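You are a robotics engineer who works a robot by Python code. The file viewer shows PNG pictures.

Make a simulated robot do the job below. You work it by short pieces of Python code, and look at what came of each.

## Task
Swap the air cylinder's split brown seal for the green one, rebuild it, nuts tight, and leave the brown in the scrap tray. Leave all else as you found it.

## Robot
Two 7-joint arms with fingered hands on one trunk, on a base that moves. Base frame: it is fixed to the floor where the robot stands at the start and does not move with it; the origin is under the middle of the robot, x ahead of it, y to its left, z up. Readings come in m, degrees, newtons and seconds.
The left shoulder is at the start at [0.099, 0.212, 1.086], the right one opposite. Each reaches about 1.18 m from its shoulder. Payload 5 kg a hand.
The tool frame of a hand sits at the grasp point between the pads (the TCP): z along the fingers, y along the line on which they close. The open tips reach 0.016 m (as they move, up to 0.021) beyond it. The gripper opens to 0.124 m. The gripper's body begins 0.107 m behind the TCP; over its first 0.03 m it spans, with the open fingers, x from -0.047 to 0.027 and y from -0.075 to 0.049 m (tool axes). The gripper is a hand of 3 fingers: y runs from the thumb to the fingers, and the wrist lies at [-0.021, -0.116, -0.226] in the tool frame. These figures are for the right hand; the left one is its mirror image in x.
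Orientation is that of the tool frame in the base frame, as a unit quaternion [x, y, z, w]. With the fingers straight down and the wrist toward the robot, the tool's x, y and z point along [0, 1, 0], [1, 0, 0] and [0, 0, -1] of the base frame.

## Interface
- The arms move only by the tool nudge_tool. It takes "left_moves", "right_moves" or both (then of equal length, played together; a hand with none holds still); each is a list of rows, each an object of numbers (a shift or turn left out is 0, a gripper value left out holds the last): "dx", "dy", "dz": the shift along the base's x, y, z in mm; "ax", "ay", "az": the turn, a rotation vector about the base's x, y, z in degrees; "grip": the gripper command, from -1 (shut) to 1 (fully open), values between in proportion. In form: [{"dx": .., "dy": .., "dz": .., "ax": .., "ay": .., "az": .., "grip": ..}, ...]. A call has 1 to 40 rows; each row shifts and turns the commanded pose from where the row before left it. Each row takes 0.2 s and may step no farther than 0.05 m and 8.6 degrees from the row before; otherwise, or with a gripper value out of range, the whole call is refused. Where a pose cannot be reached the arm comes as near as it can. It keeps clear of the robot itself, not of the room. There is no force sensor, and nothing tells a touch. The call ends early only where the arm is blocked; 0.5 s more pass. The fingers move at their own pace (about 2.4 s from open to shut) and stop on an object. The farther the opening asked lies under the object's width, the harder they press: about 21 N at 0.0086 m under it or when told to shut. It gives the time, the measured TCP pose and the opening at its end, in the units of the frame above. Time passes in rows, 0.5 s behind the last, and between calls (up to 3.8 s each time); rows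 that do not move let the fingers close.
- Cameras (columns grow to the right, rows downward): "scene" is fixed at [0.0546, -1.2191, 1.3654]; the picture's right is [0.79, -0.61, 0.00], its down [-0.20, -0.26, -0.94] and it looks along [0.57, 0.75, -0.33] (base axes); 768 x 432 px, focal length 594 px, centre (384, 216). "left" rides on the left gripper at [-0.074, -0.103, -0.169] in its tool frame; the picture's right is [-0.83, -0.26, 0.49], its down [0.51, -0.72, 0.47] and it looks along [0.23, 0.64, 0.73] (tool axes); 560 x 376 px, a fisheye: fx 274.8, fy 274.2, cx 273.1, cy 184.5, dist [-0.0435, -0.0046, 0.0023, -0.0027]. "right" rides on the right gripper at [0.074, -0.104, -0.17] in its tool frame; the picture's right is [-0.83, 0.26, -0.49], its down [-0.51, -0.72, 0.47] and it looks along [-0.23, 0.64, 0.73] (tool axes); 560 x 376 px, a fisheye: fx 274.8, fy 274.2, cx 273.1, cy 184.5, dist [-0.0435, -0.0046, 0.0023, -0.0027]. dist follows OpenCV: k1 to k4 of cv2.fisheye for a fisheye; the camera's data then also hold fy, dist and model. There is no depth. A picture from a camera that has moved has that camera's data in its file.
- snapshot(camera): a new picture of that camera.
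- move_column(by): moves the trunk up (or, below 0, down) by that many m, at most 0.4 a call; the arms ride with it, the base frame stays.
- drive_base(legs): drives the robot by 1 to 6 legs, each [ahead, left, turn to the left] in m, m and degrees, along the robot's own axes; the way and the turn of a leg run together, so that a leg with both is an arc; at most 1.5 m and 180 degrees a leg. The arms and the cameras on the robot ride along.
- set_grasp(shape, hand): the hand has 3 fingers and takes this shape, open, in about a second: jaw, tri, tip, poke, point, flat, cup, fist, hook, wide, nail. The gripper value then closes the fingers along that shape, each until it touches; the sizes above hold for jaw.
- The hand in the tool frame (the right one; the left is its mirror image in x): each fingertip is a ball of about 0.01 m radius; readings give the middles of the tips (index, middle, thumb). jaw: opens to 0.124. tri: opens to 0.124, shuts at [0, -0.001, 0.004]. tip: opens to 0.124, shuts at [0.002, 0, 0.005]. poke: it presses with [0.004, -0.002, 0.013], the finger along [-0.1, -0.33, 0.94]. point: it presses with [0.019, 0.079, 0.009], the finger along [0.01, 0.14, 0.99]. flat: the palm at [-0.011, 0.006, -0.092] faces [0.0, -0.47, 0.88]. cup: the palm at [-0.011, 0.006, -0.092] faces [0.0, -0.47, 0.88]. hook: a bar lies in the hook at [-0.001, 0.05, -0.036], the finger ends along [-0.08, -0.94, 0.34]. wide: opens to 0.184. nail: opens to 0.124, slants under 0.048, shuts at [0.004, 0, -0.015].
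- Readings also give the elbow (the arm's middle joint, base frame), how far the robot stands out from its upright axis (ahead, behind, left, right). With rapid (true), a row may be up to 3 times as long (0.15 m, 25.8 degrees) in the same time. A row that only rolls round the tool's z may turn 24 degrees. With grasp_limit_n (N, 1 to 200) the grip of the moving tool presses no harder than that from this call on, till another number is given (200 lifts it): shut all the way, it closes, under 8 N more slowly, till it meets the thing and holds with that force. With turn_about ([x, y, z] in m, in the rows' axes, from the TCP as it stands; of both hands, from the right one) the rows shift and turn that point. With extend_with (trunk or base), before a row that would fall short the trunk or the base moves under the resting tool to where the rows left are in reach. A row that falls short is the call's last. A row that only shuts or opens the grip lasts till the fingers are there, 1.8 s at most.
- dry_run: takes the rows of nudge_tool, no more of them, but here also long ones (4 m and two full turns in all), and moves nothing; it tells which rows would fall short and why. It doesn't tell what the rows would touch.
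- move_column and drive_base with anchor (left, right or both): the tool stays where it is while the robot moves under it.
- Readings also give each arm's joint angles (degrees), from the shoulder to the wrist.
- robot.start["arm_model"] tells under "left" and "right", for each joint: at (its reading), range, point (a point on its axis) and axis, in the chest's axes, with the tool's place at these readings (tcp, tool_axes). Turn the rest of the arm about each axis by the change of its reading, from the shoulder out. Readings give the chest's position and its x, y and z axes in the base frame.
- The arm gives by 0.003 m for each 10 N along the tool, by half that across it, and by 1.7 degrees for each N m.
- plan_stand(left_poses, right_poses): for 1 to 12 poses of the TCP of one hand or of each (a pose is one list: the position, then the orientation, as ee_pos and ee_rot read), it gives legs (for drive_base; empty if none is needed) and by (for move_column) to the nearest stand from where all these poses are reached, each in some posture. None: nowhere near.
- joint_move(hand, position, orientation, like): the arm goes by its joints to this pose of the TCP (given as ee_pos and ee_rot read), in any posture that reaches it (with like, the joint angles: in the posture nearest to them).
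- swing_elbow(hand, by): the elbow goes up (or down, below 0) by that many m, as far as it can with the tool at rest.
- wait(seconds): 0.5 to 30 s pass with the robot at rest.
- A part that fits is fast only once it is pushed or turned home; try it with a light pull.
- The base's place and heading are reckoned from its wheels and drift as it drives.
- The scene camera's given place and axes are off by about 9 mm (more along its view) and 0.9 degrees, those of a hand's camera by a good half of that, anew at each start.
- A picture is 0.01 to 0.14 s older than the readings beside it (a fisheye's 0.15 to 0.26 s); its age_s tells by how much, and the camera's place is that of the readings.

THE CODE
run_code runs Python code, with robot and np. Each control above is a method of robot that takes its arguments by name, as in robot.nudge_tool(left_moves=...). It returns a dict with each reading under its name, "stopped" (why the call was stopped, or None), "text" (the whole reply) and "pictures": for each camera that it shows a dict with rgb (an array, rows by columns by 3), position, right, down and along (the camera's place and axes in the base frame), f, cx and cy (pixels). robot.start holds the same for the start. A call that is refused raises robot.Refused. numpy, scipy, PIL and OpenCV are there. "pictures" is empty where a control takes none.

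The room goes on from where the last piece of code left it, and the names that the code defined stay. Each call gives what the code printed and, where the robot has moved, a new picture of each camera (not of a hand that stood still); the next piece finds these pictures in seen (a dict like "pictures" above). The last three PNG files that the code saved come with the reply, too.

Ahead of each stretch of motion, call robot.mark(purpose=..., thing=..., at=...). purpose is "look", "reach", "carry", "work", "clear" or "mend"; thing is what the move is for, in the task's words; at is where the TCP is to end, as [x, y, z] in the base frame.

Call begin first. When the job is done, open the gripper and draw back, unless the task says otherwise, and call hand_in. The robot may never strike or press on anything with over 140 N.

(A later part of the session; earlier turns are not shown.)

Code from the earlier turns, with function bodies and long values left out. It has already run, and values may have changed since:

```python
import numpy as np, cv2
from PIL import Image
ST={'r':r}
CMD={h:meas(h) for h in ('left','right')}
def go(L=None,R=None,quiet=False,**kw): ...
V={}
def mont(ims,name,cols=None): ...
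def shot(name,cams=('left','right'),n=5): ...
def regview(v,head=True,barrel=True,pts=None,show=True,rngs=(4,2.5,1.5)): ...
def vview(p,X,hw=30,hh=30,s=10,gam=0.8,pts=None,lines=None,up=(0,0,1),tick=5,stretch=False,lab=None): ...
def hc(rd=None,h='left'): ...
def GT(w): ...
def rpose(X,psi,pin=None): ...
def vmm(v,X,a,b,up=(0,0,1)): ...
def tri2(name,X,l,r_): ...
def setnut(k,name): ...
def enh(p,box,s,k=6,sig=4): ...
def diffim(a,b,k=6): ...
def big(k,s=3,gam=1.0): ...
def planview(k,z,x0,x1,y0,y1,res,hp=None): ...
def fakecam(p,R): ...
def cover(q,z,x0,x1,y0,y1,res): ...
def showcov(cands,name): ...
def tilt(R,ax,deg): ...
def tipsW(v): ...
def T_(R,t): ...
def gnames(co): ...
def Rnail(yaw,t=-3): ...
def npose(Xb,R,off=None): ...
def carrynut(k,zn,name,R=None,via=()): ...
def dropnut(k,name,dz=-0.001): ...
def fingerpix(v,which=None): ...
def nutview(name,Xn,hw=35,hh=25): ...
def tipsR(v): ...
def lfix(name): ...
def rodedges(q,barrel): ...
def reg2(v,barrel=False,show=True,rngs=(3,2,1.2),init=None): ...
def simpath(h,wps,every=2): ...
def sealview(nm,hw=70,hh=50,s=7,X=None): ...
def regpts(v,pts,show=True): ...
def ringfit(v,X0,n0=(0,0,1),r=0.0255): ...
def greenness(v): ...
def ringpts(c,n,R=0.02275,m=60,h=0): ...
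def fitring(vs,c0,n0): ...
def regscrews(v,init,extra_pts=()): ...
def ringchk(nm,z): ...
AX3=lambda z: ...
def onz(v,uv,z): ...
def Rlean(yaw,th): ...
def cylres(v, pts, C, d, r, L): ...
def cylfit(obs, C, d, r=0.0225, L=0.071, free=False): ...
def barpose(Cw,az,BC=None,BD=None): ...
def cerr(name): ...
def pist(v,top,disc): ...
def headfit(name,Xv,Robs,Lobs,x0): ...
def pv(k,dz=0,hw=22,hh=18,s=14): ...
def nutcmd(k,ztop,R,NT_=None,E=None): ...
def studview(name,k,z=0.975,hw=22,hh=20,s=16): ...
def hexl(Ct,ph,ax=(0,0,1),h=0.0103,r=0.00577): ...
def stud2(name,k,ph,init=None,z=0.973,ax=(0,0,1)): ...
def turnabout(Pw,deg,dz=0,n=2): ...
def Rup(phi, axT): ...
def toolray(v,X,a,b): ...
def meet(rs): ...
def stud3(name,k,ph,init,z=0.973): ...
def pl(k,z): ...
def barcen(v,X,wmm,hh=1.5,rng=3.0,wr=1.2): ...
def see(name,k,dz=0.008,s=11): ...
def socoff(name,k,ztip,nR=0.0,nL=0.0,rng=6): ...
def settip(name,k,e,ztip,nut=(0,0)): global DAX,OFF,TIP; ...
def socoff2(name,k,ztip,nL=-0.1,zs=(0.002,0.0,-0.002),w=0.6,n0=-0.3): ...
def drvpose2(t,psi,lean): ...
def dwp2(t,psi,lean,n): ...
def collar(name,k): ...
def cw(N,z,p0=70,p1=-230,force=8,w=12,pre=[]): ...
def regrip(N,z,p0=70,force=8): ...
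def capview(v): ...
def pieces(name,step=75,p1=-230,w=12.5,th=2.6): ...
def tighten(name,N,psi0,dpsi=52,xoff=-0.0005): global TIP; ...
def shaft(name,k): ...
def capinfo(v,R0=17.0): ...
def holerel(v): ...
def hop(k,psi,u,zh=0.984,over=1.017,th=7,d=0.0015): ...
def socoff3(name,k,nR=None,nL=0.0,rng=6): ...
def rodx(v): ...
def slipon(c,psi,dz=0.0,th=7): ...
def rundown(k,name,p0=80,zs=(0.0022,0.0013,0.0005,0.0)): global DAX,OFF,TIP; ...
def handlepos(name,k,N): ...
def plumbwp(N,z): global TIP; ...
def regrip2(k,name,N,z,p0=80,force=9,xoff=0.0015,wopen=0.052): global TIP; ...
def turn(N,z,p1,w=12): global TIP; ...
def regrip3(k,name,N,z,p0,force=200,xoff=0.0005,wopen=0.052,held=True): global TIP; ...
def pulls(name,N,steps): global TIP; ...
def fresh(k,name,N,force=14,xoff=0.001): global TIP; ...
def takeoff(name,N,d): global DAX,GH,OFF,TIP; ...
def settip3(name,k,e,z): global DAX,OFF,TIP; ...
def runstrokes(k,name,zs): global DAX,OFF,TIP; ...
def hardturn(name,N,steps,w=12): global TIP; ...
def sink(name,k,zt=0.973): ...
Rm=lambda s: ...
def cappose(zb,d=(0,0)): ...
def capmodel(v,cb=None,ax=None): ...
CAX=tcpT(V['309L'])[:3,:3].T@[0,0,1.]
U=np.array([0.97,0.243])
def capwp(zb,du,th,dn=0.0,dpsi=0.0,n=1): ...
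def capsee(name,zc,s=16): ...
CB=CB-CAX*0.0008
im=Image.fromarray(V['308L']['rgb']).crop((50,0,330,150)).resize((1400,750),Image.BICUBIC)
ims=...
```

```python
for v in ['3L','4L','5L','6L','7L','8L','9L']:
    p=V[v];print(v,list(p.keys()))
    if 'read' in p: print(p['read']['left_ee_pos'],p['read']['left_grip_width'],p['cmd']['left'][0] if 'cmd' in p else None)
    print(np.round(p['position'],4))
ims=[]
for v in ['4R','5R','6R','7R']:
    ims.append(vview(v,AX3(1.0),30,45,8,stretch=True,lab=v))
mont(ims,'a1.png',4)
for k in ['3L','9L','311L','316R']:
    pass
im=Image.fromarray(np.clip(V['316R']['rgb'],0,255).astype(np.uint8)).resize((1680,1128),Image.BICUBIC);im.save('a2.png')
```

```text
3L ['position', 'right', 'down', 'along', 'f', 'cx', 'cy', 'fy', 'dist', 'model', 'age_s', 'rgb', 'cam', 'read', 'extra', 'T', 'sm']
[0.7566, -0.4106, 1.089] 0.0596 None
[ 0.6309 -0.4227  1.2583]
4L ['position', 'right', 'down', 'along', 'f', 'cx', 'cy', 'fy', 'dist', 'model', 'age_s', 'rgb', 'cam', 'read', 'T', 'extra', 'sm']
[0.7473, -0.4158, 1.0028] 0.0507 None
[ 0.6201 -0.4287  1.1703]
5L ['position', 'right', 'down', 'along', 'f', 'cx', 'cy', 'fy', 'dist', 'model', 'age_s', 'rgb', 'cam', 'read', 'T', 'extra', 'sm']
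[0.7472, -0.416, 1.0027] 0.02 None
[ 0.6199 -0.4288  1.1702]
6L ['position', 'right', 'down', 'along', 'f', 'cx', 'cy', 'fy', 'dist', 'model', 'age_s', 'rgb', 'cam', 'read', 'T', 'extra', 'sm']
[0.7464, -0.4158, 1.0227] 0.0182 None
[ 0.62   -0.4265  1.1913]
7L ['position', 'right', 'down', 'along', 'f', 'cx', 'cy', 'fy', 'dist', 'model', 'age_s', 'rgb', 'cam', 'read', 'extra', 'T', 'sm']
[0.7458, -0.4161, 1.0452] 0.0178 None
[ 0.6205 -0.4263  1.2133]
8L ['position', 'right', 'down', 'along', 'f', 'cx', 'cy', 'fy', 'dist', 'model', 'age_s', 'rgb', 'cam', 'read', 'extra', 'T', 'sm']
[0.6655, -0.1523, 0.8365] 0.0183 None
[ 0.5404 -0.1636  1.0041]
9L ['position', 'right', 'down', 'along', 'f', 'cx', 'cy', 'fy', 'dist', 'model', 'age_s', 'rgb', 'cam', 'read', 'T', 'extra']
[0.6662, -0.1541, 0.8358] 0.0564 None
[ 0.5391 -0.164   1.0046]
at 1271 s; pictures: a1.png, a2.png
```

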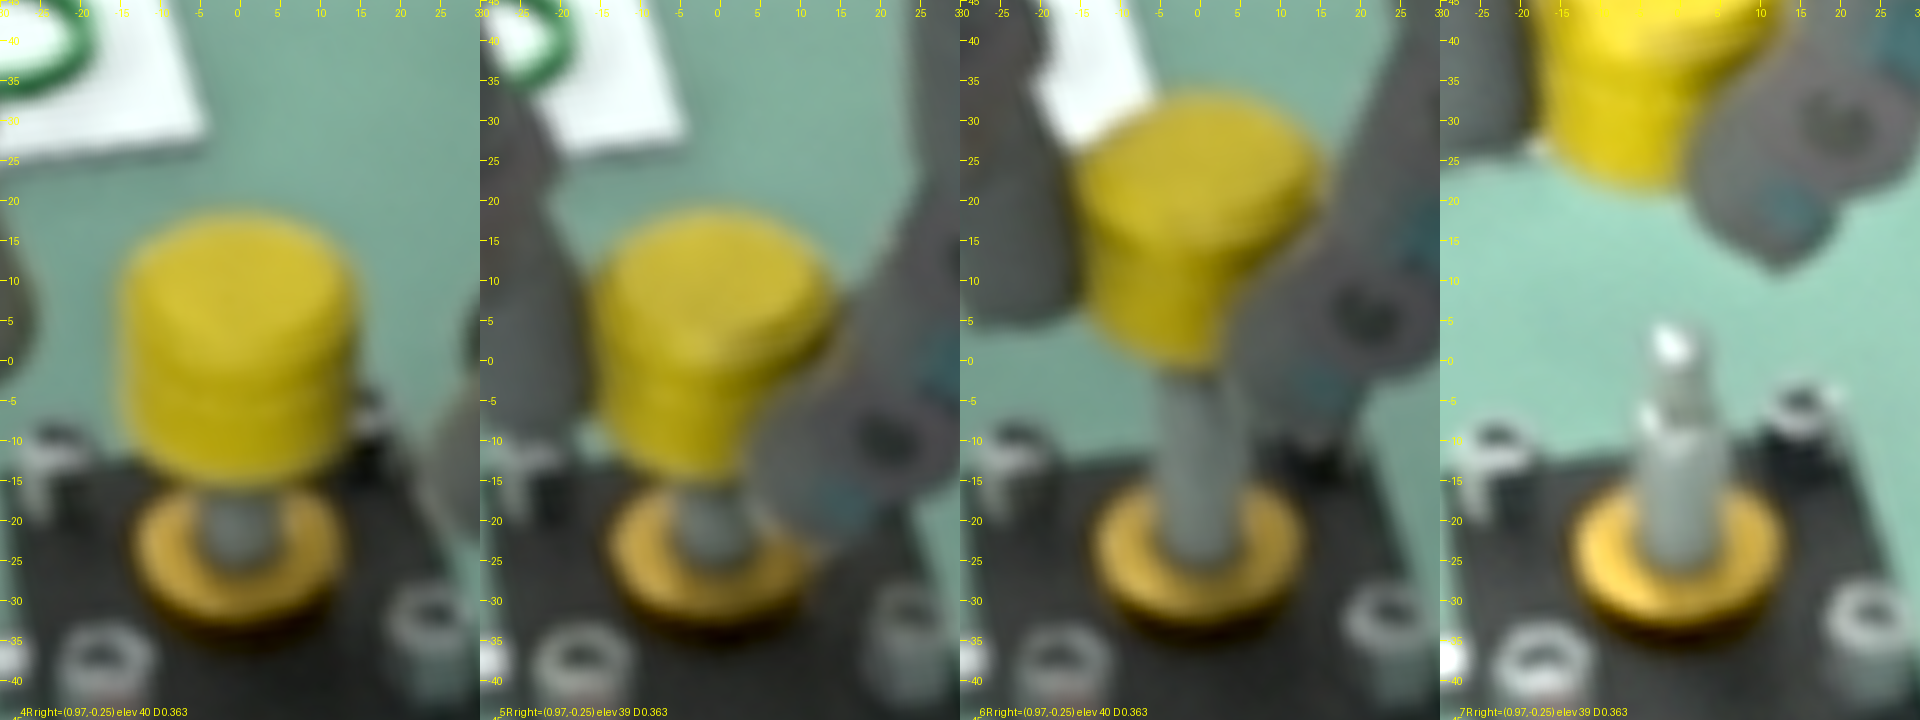

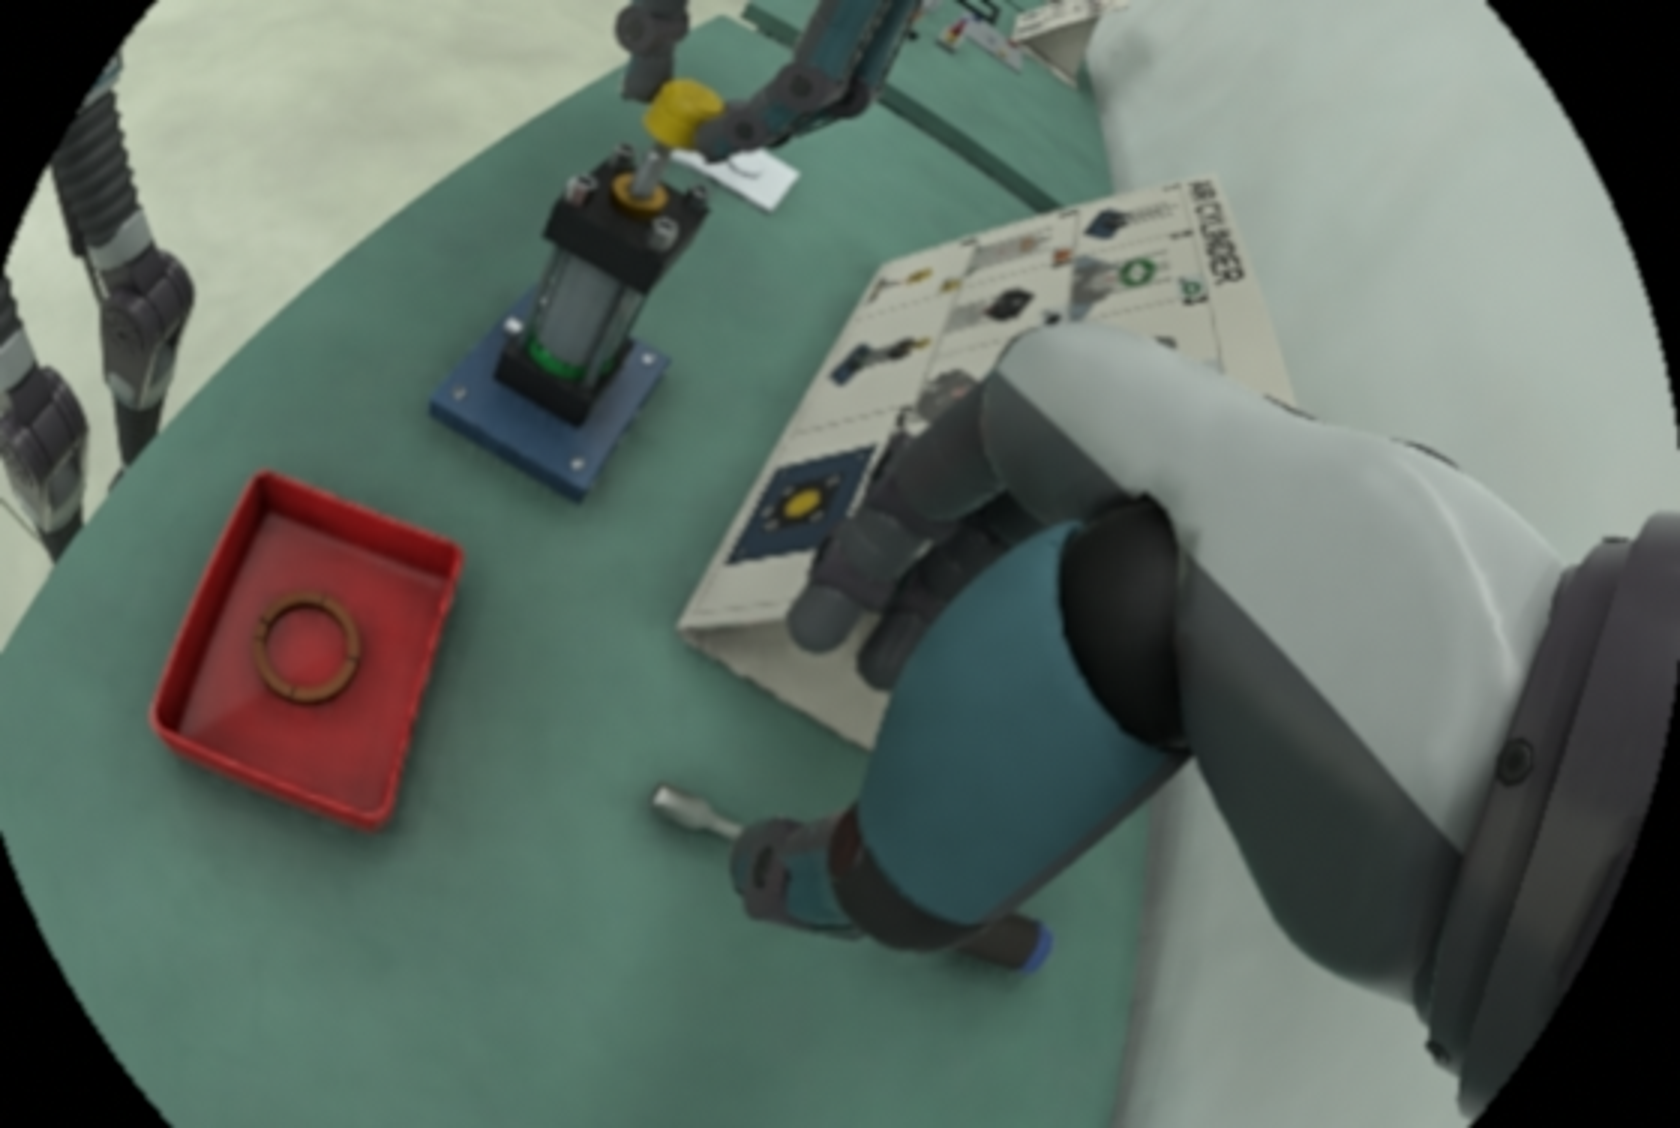

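```python
w=capwp(0.9975,-0.0008,-2,dn=-0.0002,n=3)
robot.mark(purpose='work',thing='rod cap',at=[float(x) for x in w['p']])
w0=capwp(0.9995,-0.0008,-2,dn=-0.0002,n=3);w0['g']=-1
r=go(L=[w0,w],grasp_limit_n=200)
capsee('317',1.004)
```

```text
t 1272.0 stopped: None chest [0.1738, -0.3729, 1.3355]
left [ 0.7479 -0.4127  1.021 ] err mm [ 0.5 -1.6  3.4] deg [-0.16 -0.14  1.61] w 0.0204 q [110.0, 31.8, -104.9, 124.6, 44.4, -76.5, 92.0]
right [ 0.8722 -0.6375  1.0041] err mm [ 2.2 -2.5  4.1] deg [ 0.13  0.34 -0.24] w 0.0498 q [75.5, 50.0, -54.2, 86.4, 100.5, -78.3, -57.4]
by left pose: along -0.41 across -0.16 z over rod end -0.9 (array([-0.1,  1.2]), np.float64(21.8)) [[-0.0083, 0.0215, 0.0053], [0.015, 0.017, 0.0041], [-0.0006, -0.0206, 0.003]] zerr 3.4
at 1272 s; pictures: scene, a1.png
```

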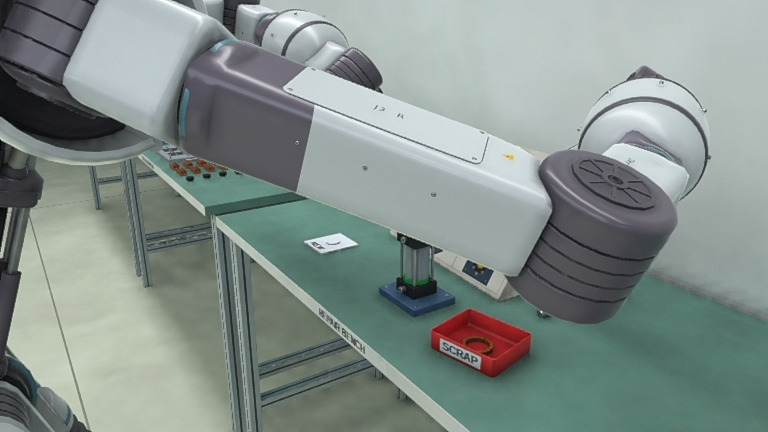

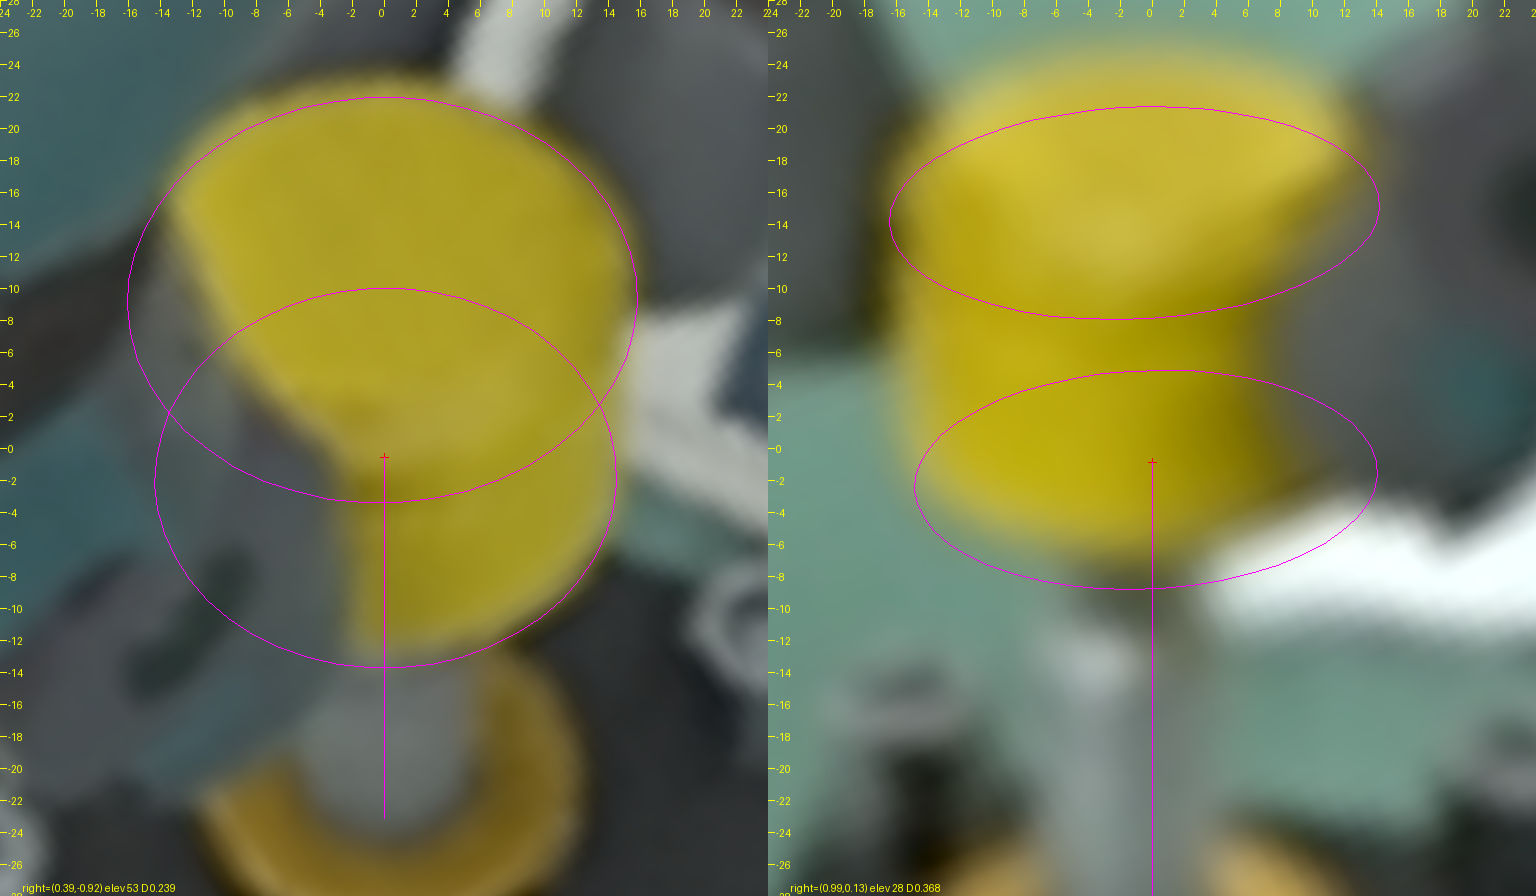

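```python
for v in ['5L','6L','7L','8L','301L','302L','303L','304L','305L','306L','309L','310L','311L','312L','313L','314L','315L','317L']:
    p=V[v];rd=p['read']
    e=np.round((np.array(rd['left_ee_pos'])-p['cmd']['left'][0])*1000,1) if 'cmd' in p else None
    print(v,rd['clock'],rd['left_ee_pos'],e,rd['left_grip_width'],hc(rd),np.round(np.array(rd['left_fingertips'])[:,2]*1000,1),rd['chest position'])
ims=[vview(v,AX3(1.008),22,28,10,stretch=True,lab=v,tick=2) for v in ['311R','312R','313R','314R','315R','317R']]
mont(ims,'a1.png',3)
print(robot.start['text'][:3000])
```

```text
5L 13.9 [0.7472, -0.416, 1.0027] None 0.02 (array([ 7.2, -0.9]), np.float64(22.4)) [5.1 4.6 2.5] [0.1736, -0.373, 1.3353]
6L 15.1 [0.7464, -0.4158, 1.0227] None 0.0182 (array([7. , 0.1]), np.float64(21.6)) [5.1 4.6 3.1] [0.1736, -0.373, 1.3353]
7L 16.4 [0.7458, -0.4161, 1.0452] None 0.0178 (array([7. , 0.1]), np.float64(21.6)) [5.1 4.6 3.1] [0.1736, -0.3729, 1.3353]
8L 19.6 [0.6655, -0.1523, 0.8365] None 0.0183 (array([6.7, 0. ]), np.float64(21.5)) [5.1 4.  3.1] [0.174, -0.3728, 1.3356]
301L 1245.7 [0.6678, -0.1476, 0.8375] [-1.4 -0.3 -2. ] 0.057 (array([3.9, 0.5]), np.float64(40.6)) [4.2 5.3 3.3] [0.1736, -0.3737, 1.3352]
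302L 1247.8 [0.6674, -0.1486, 0.8374] [-0.6 -1.9 -2.1] 0.0229 (array([ 3. , -1.5]), np.float64(23.6)) [4.8 5.6 4. ] [0.1737, -0.3739, 1.3351]
303L 1251.2 [0.747, -0.4163, 1.0292] [-1.9 -2.2 -3.3] 0.0205 (array([ 6.2, -1. ]), np.float64(22.1)) [5.3 3.3 3.3] [0.1727, -0.3722, 1.3359]
304L 1252.1 [0.749, -0.4173, 1.0235] [ 0.1 -1.5 -1. ] 0.0205 (array([ 6.2, -1. ]), np.float64(22.1)) [5.3 3.3 3.3] [0.1729, -0.3718, 1.3359]
305L 1253.4 [0.7478, -0.4185, 1.0129] [-0.4 -3.  -1.6] 0.016 (array([9. , 0.8]), np.float64(18.2)) [1.8 3.9 1.6] [0.1725, -0.3718, 1.3359]
306L 1254.6 [0.7484, -0.4162, 1.0254] [ 0.2 -0.7 -3.1] 0.0116 (array([ 7.4, -0.1]), np.float64(18.0)) [3.4 5.1 3.4] [0.1734, -0.3732, 1.3367]
309L 1260.7 [0.7008, -0.2508, 0.8389] [ 1.3 -1.9 -1.6] 0.0563 (array([4.9, 0.3]), np.float64(39.4)) [5.1 4.9 3.6] [0.1735, -0.373, 1.3364]
310L 1262.7 [0.7009, -0.2511, 0.8389] [ 1.4 -2.2 -1.6] 0.0238 (array([0.6, 1.9]), np.float64(22.6)) [3.6 4.5 3.2] [0.1737, -0.3732, 1.3364]
311L 1265.9 [0.751, -0.4108, 1.0267] [-1.1 -1.1 -0.3] 0.0215 (array([-1.3,  0.8]), np.float64(22.9)) [5.1 3.8 3.4] [0.1747, -0.3733, 1.3354]
312L 1266.6 [0.7528, -0.41, 1.0221] [0.7 0.2 0.3] 0.0213 (array([-0.5,  0.5]), np.float64(22.5)) [3.8 3.8 3.4] [0.1741, -0.373, 1.3354]
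313L 1267.7 [0.7507, -0.4111, 1.0219] [ 1.4 -0.1  1.4] 0.0219 (array([-0.4,  0.8]), np.float64(22.3)) [3.8 3.8 2.7] [0.1743, -0.3729, 1.3354]
314L 1269.6 [0.7485, -0.4124, 1.0226] [ 0.6 -1.3  2.1] 0.0208 (array([-0.4,  1.1]), np.float64(22.6)) [5.1 5.1 2.7] [0.1745, -0.3732, 1.3354]
315L 1270.7 [0.7485, -0.412, 1.0227] [ 0.6 -1.   3.1] 0.0203 (array([-0.3,  1.6]), np.float64(22.2)) [5.1 5.1 3. ] [0.1741, -0.3731, 1.3354]
317L 1272.0 [0.7479, -0.4127, 1.021] [ 0.5 -1.6  3.4] 0.0204 (array([-0.1,  1.2]), np.float64(21.8)) [5.3 4.1 3. ] [0.1738, -0.3729, 1.3355]
clock: 0.0
left_ee_pos: [0.7057, -0.042, 1.0535]
left_ee_rot: [0.707, 0.707, 0.0, 0.0]
left_grip_width: 0.1235
left_shape: jaw
left_fingertips: [[-0.0092, 0.0713, 0.0041], [0.0159, 0.0725, 0.0053], [-0.0007, -0.0726, 0.0014]]
left_joint angles: [118.2, 20.6, -55.7, 111.8, 53.2, -115.2, 69.7]
left_elbow: [0.5563, 0.3525, 1.0409]
right_ee_pos: [0.4693, -0.6085, 1.0647]
right_ee_rot: [0.707, 0.707, 0.0, 0.001]
right_grip_width: 0.1235
right_shape: jaw
right_fingertips: [[0.009, 0.0712, 0.0048], [-0.016, 0.072, 0.0055], [-0.0001, -0.0717, 0.002]]
right_joint angles: [21.2, 69.1, 63.9, 118.9, 83.4, -104.8, 10.1]
right_elbow: [0.079, -0.6707, 0.9467]
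trunk travel left (down, up): [-0.275, 0.288]
robot x, y, heading: [-0.0016, 0.0015, 0.2]
stands out: [0.801, 0.297, 0.438, 0.749]
chest position: [0.0826, -0.0006, 1.0984]
chest axes: [[0.8074, 0.0, -0.59], [0.0, 1.0, 0.0], [0.59, 0.0, 0.8074]]
at 1272 s; pictures: a1.png
```

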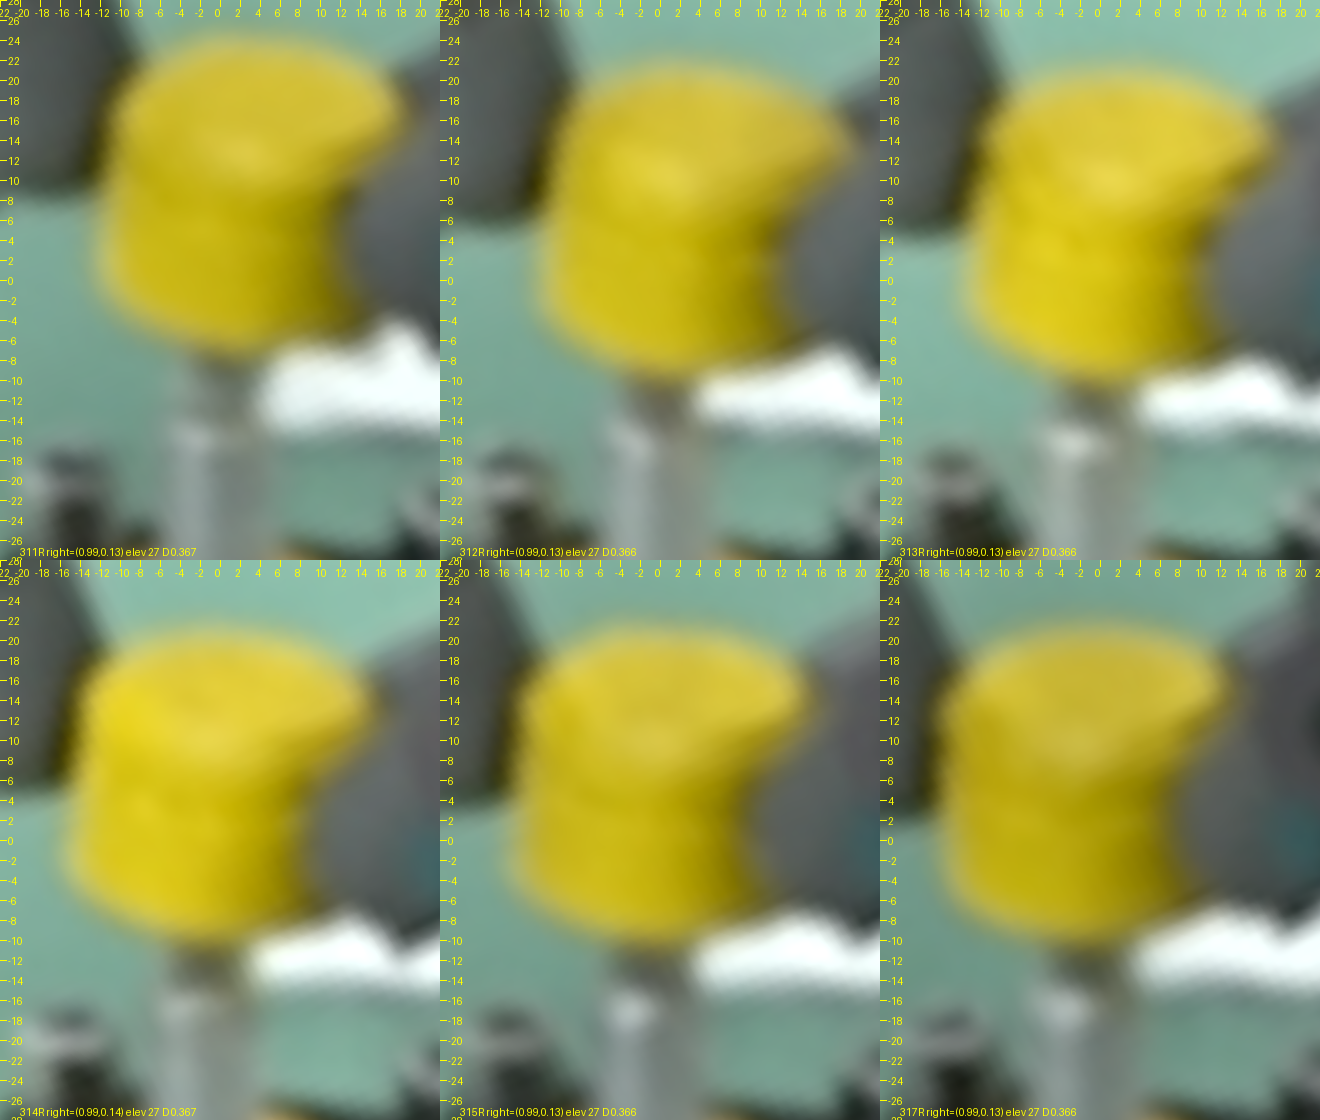

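```python
w=capwp(0.9945,-0.0006,-2,dn=-0.0002,n=1)
r=go(L=[w])
capsee('318',1.004)
```

```text
t 1272.9 stopped: None chest [0.1743, -0.3731, 1.3353]
left [ 0.7473 -0.4121  1.0132] err mm [-0.3 -1.  -1.4] deg [-0.05  0.09  1.45] w 0.0199 q [109.4, 31.7, -105.3, 124.4, 43.7, -76.4, 92.2]
right [ 0.8728 -0.6388  1.0042] err mm [ 2.8 -3.8  4.2] deg [ 0.13  0.34 -0.24] w 0.0498 q [75.6, 50.0, -54.1, 86.4, 100.5, -78.3, -57.3]
by left pose: along -0.96 across 0.15 z over rod end -8.8 (array([-0.1,  1.2]), np.float64(21.8)) [[-0.0083, 0.0215, 0.0053], [0.015, 0.017, 0.0041], [-0.0006, -0.0206, 0.003]] zerr -1.4
at 1273 s; pictures: scene, left, a1.png
```

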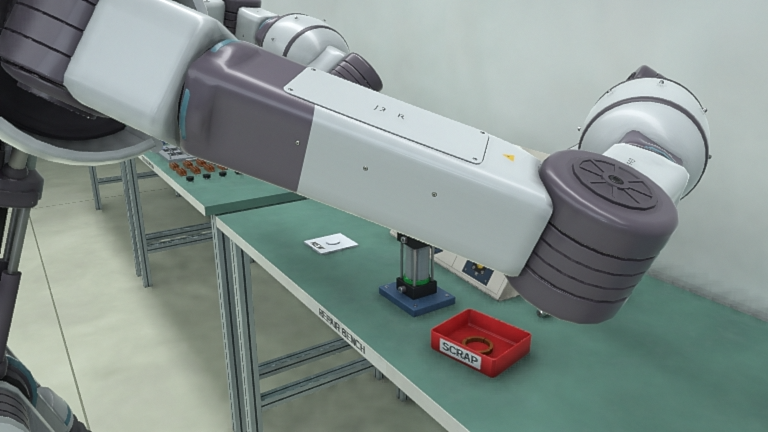

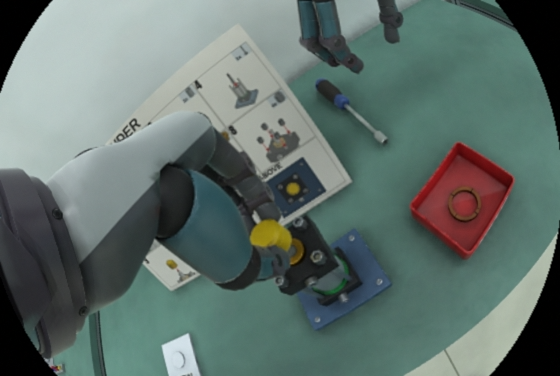

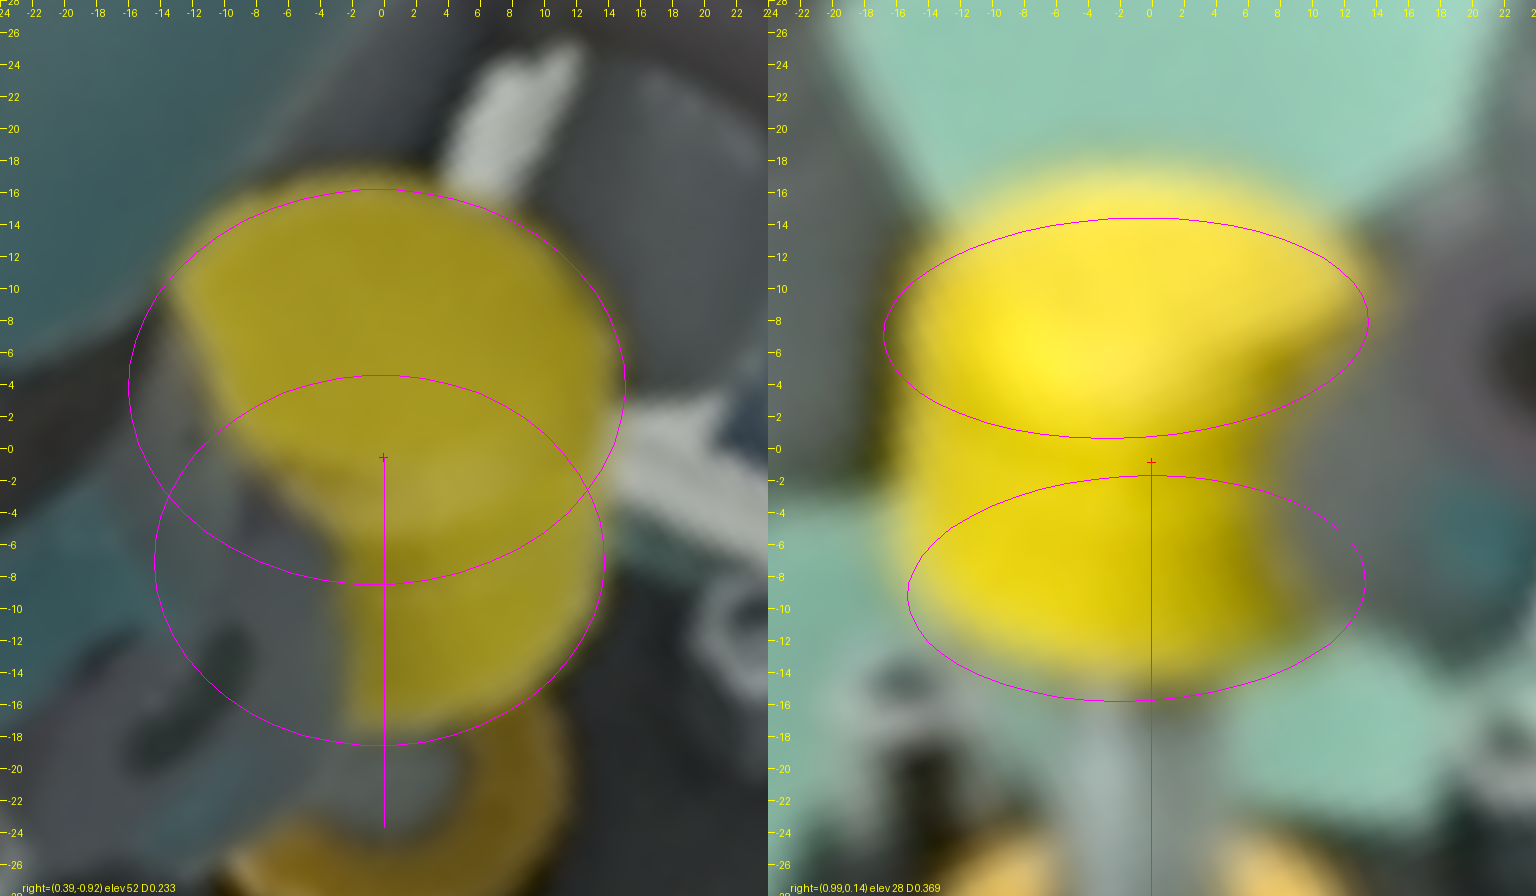

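```python
w=capwp(0.9850,0.0003,-2,dn=-0.0002,n=4)
robot.mark(purpose='work',thing='rod cap',at=[float(x) for x in w['p']])
r=go(L=[w])
capsee('319',0.998)
```

```text
t 1274.3 stopped: None chest [0.1731, -0.3744, 1.3365]
left [ 0.7484 -0.4122  1.0093] err mm [-0.1 -1.3  4.2] deg [-0.16 -0.14  1.61] w 0.02 q [109.1, 31.6, -106.1, 124.1, 42.8, -75.8, 92.6]
right [ 0.8715 -0.6367  1.0029] err mm [ 1.5 -1.7  2.9] deg [ 0.13  0.34 -0.24] w 0.0498 q [75.4, 49.9, -54.2, 86.2, 100.5, -78.2, -57.5]
by left pose: along 0.38 across 0.04 z over rod end -14.1 (array([-0.7,  0.9]), np.float64(21.5)) [[-0.008, 0.0211, 0.0033], [0.0151, 0.0154, 0.0037], [-0.0006, -0.0206, 0.003]] zerr 4.2
at 1274 s; pictures: scene, left, a1.png
```

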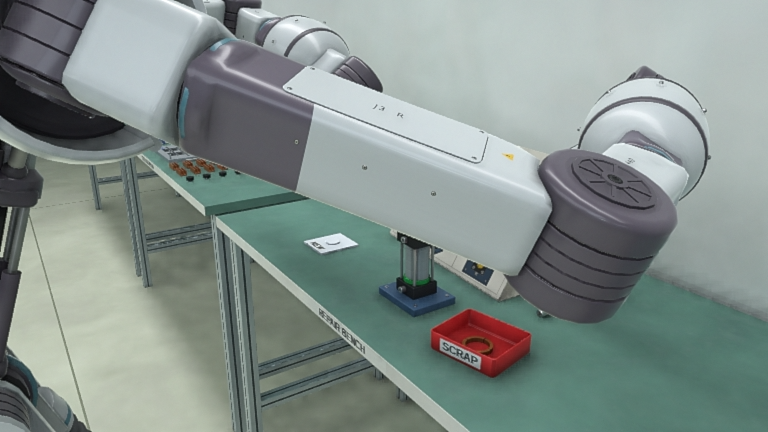

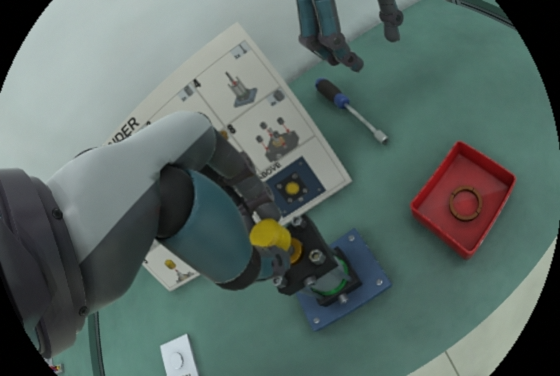

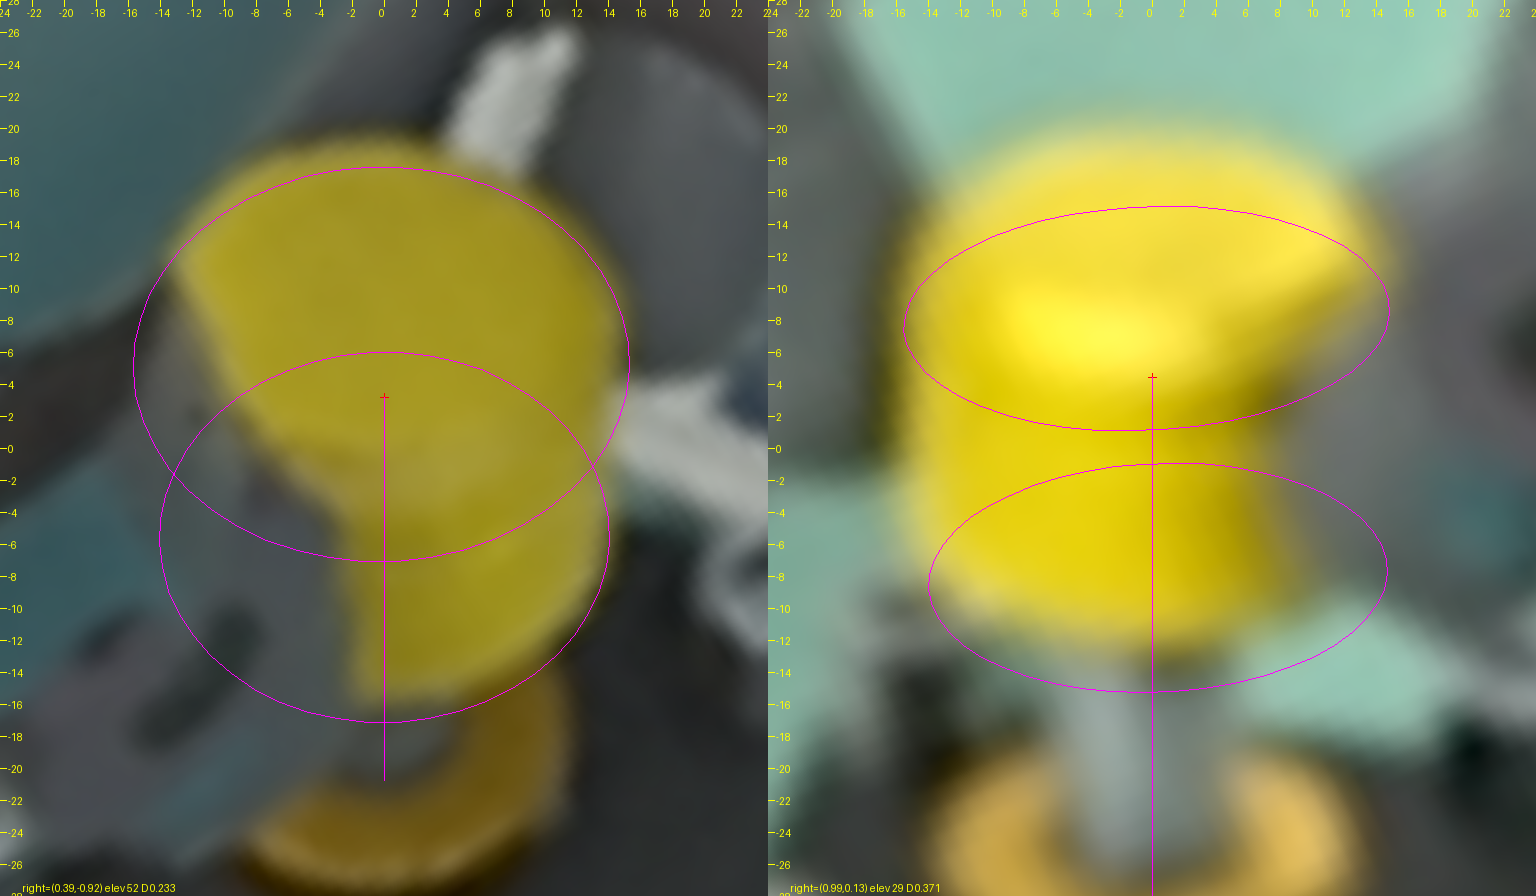

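```python
def capz(v):
    regview(v,show=False)
    im=vview(v,AX3(1.0),30,45,8,gam=1.0);a=np.asarray(im).astype(float);q,X,rt,upv,hw,hh,s=im.geo
    d=X-q['position'];D=np.linalg.norm(d);d/=D;f=np.array([d[0],d[1],0]);f/=np.linalg.norm(f)
    col=a[:,int((hw-4)*s):int((hw+2)*s)].mean(1);yl=((col[:,0]+col[:,1])/2-col[:,2]);ys=hh-(np.arange(len(yl))+.5)/s
    def cross(y0,y1):
        m=(ys>=min(y0,y1))&(ys<=max(y0,y1));yy=ys[m];v_=yl[m];g=np.abs(np.gradient(cv2.GaussianBlur(v_[:,None],(1,0),sigmaX=0.1,sigmaY=4)[:,0]));k=g>0.6*g.max();return (yy[k]*g[k]).sum()/g[k].sum()
    def zof(y,off):
        ray=X+upv*y/1000-q['position'];t=(np.dot(X-q['position'],f)+off)/np.dot(ray,f);return q['position'][2]+t*ray[2]
    yt=cross(12,26);yb=cross(-10,-19)
    print(v,'top edge y %.2f z %.4f | bottom edge y %.2f z %.4f'%(yt,zof(yt,0.0135),yb,zof(yb,-0.0145)))
    return im
ims=[capz(v) for v in ['3R','4R','5R','319R']]
mont(ims,'a1.png')
```

```text
3R top edge y 16.87 z 1.0109 | bottom edge y -16.00 z 0.9916
4R top edge y 17.75 z 1.0120 | bottom edge y -15.31 z 0.9925
5R top edge y 18.25 z 1.0127 | bottom edge y -14.81 z 0.9931
319R top edge y 17.43 z 1.0128 | bottom edge y -13.64 z 0.9927
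at 1274 s; pictures: a1.png
```

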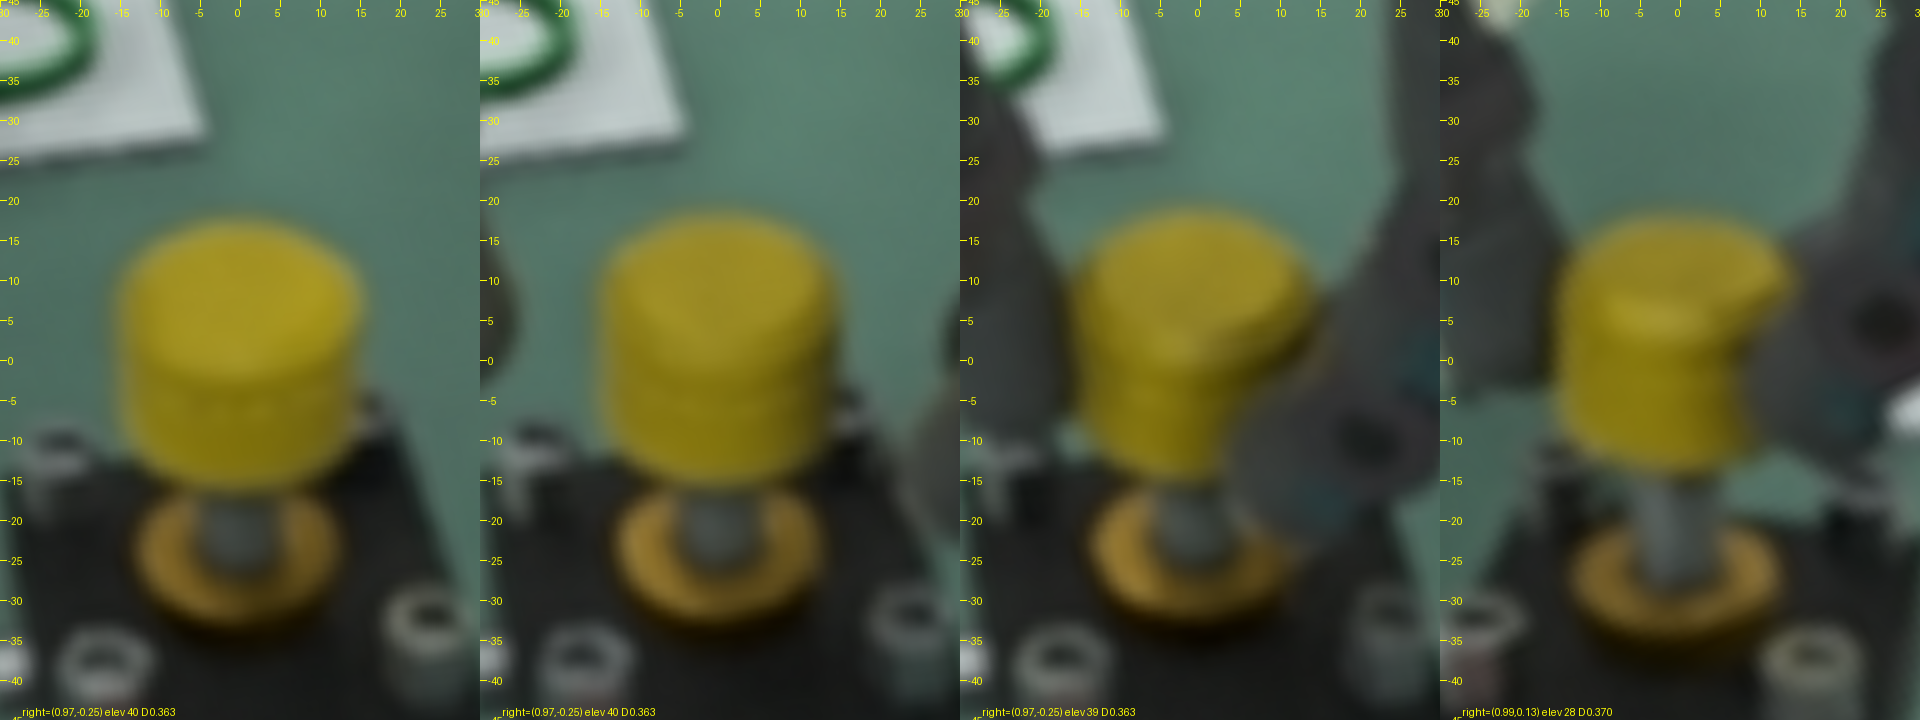

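```python
w=capwp(1.0005,0.0006,-2,dn=-0.0002,n=5)
robot.mark(purpose='work',thing='rod cap',at=[float(x) for x in w['p']])
r=go(L=[w])
shot('320');regview('320R',show=False)
mont([vview(v,AX3(0.998),24,36,12,stretch=True,lab=v,tick=2) for v in ['317R','319R','320R']],'a1.png')
mont([vview(v,AX3(0.90),35,45,9,stretch=True,lab=v) for v in ['319R','320R']],'a2.png');print(hc())
```

```text
t 1275.7 stopped: None chest [0.1748, -0.3725, 1.336]
left [ 0.7503 -0.4128  1.0186] err mm [ 1.5 -2.  -2. ] deg [-0.16 -0.14  1.61] w 0.0206 q [109.8, 31.7, -105.2, 124.2, 44.1, -76.3, 91.9]
right [ 0.873  -0.6376  1.0034] err mm [ 3.  -2.6  3.4] deg [ 0.13  0.34 -0.24] w 0.0498 q [75.4, 49.9, -54.2, 86.3, 100.5, -78.2, -57.5]
(array([-0.5,  0.9]), np.float64(21.5))
at 1276 s; pictures: scene, left, a1.png, a2.png
```

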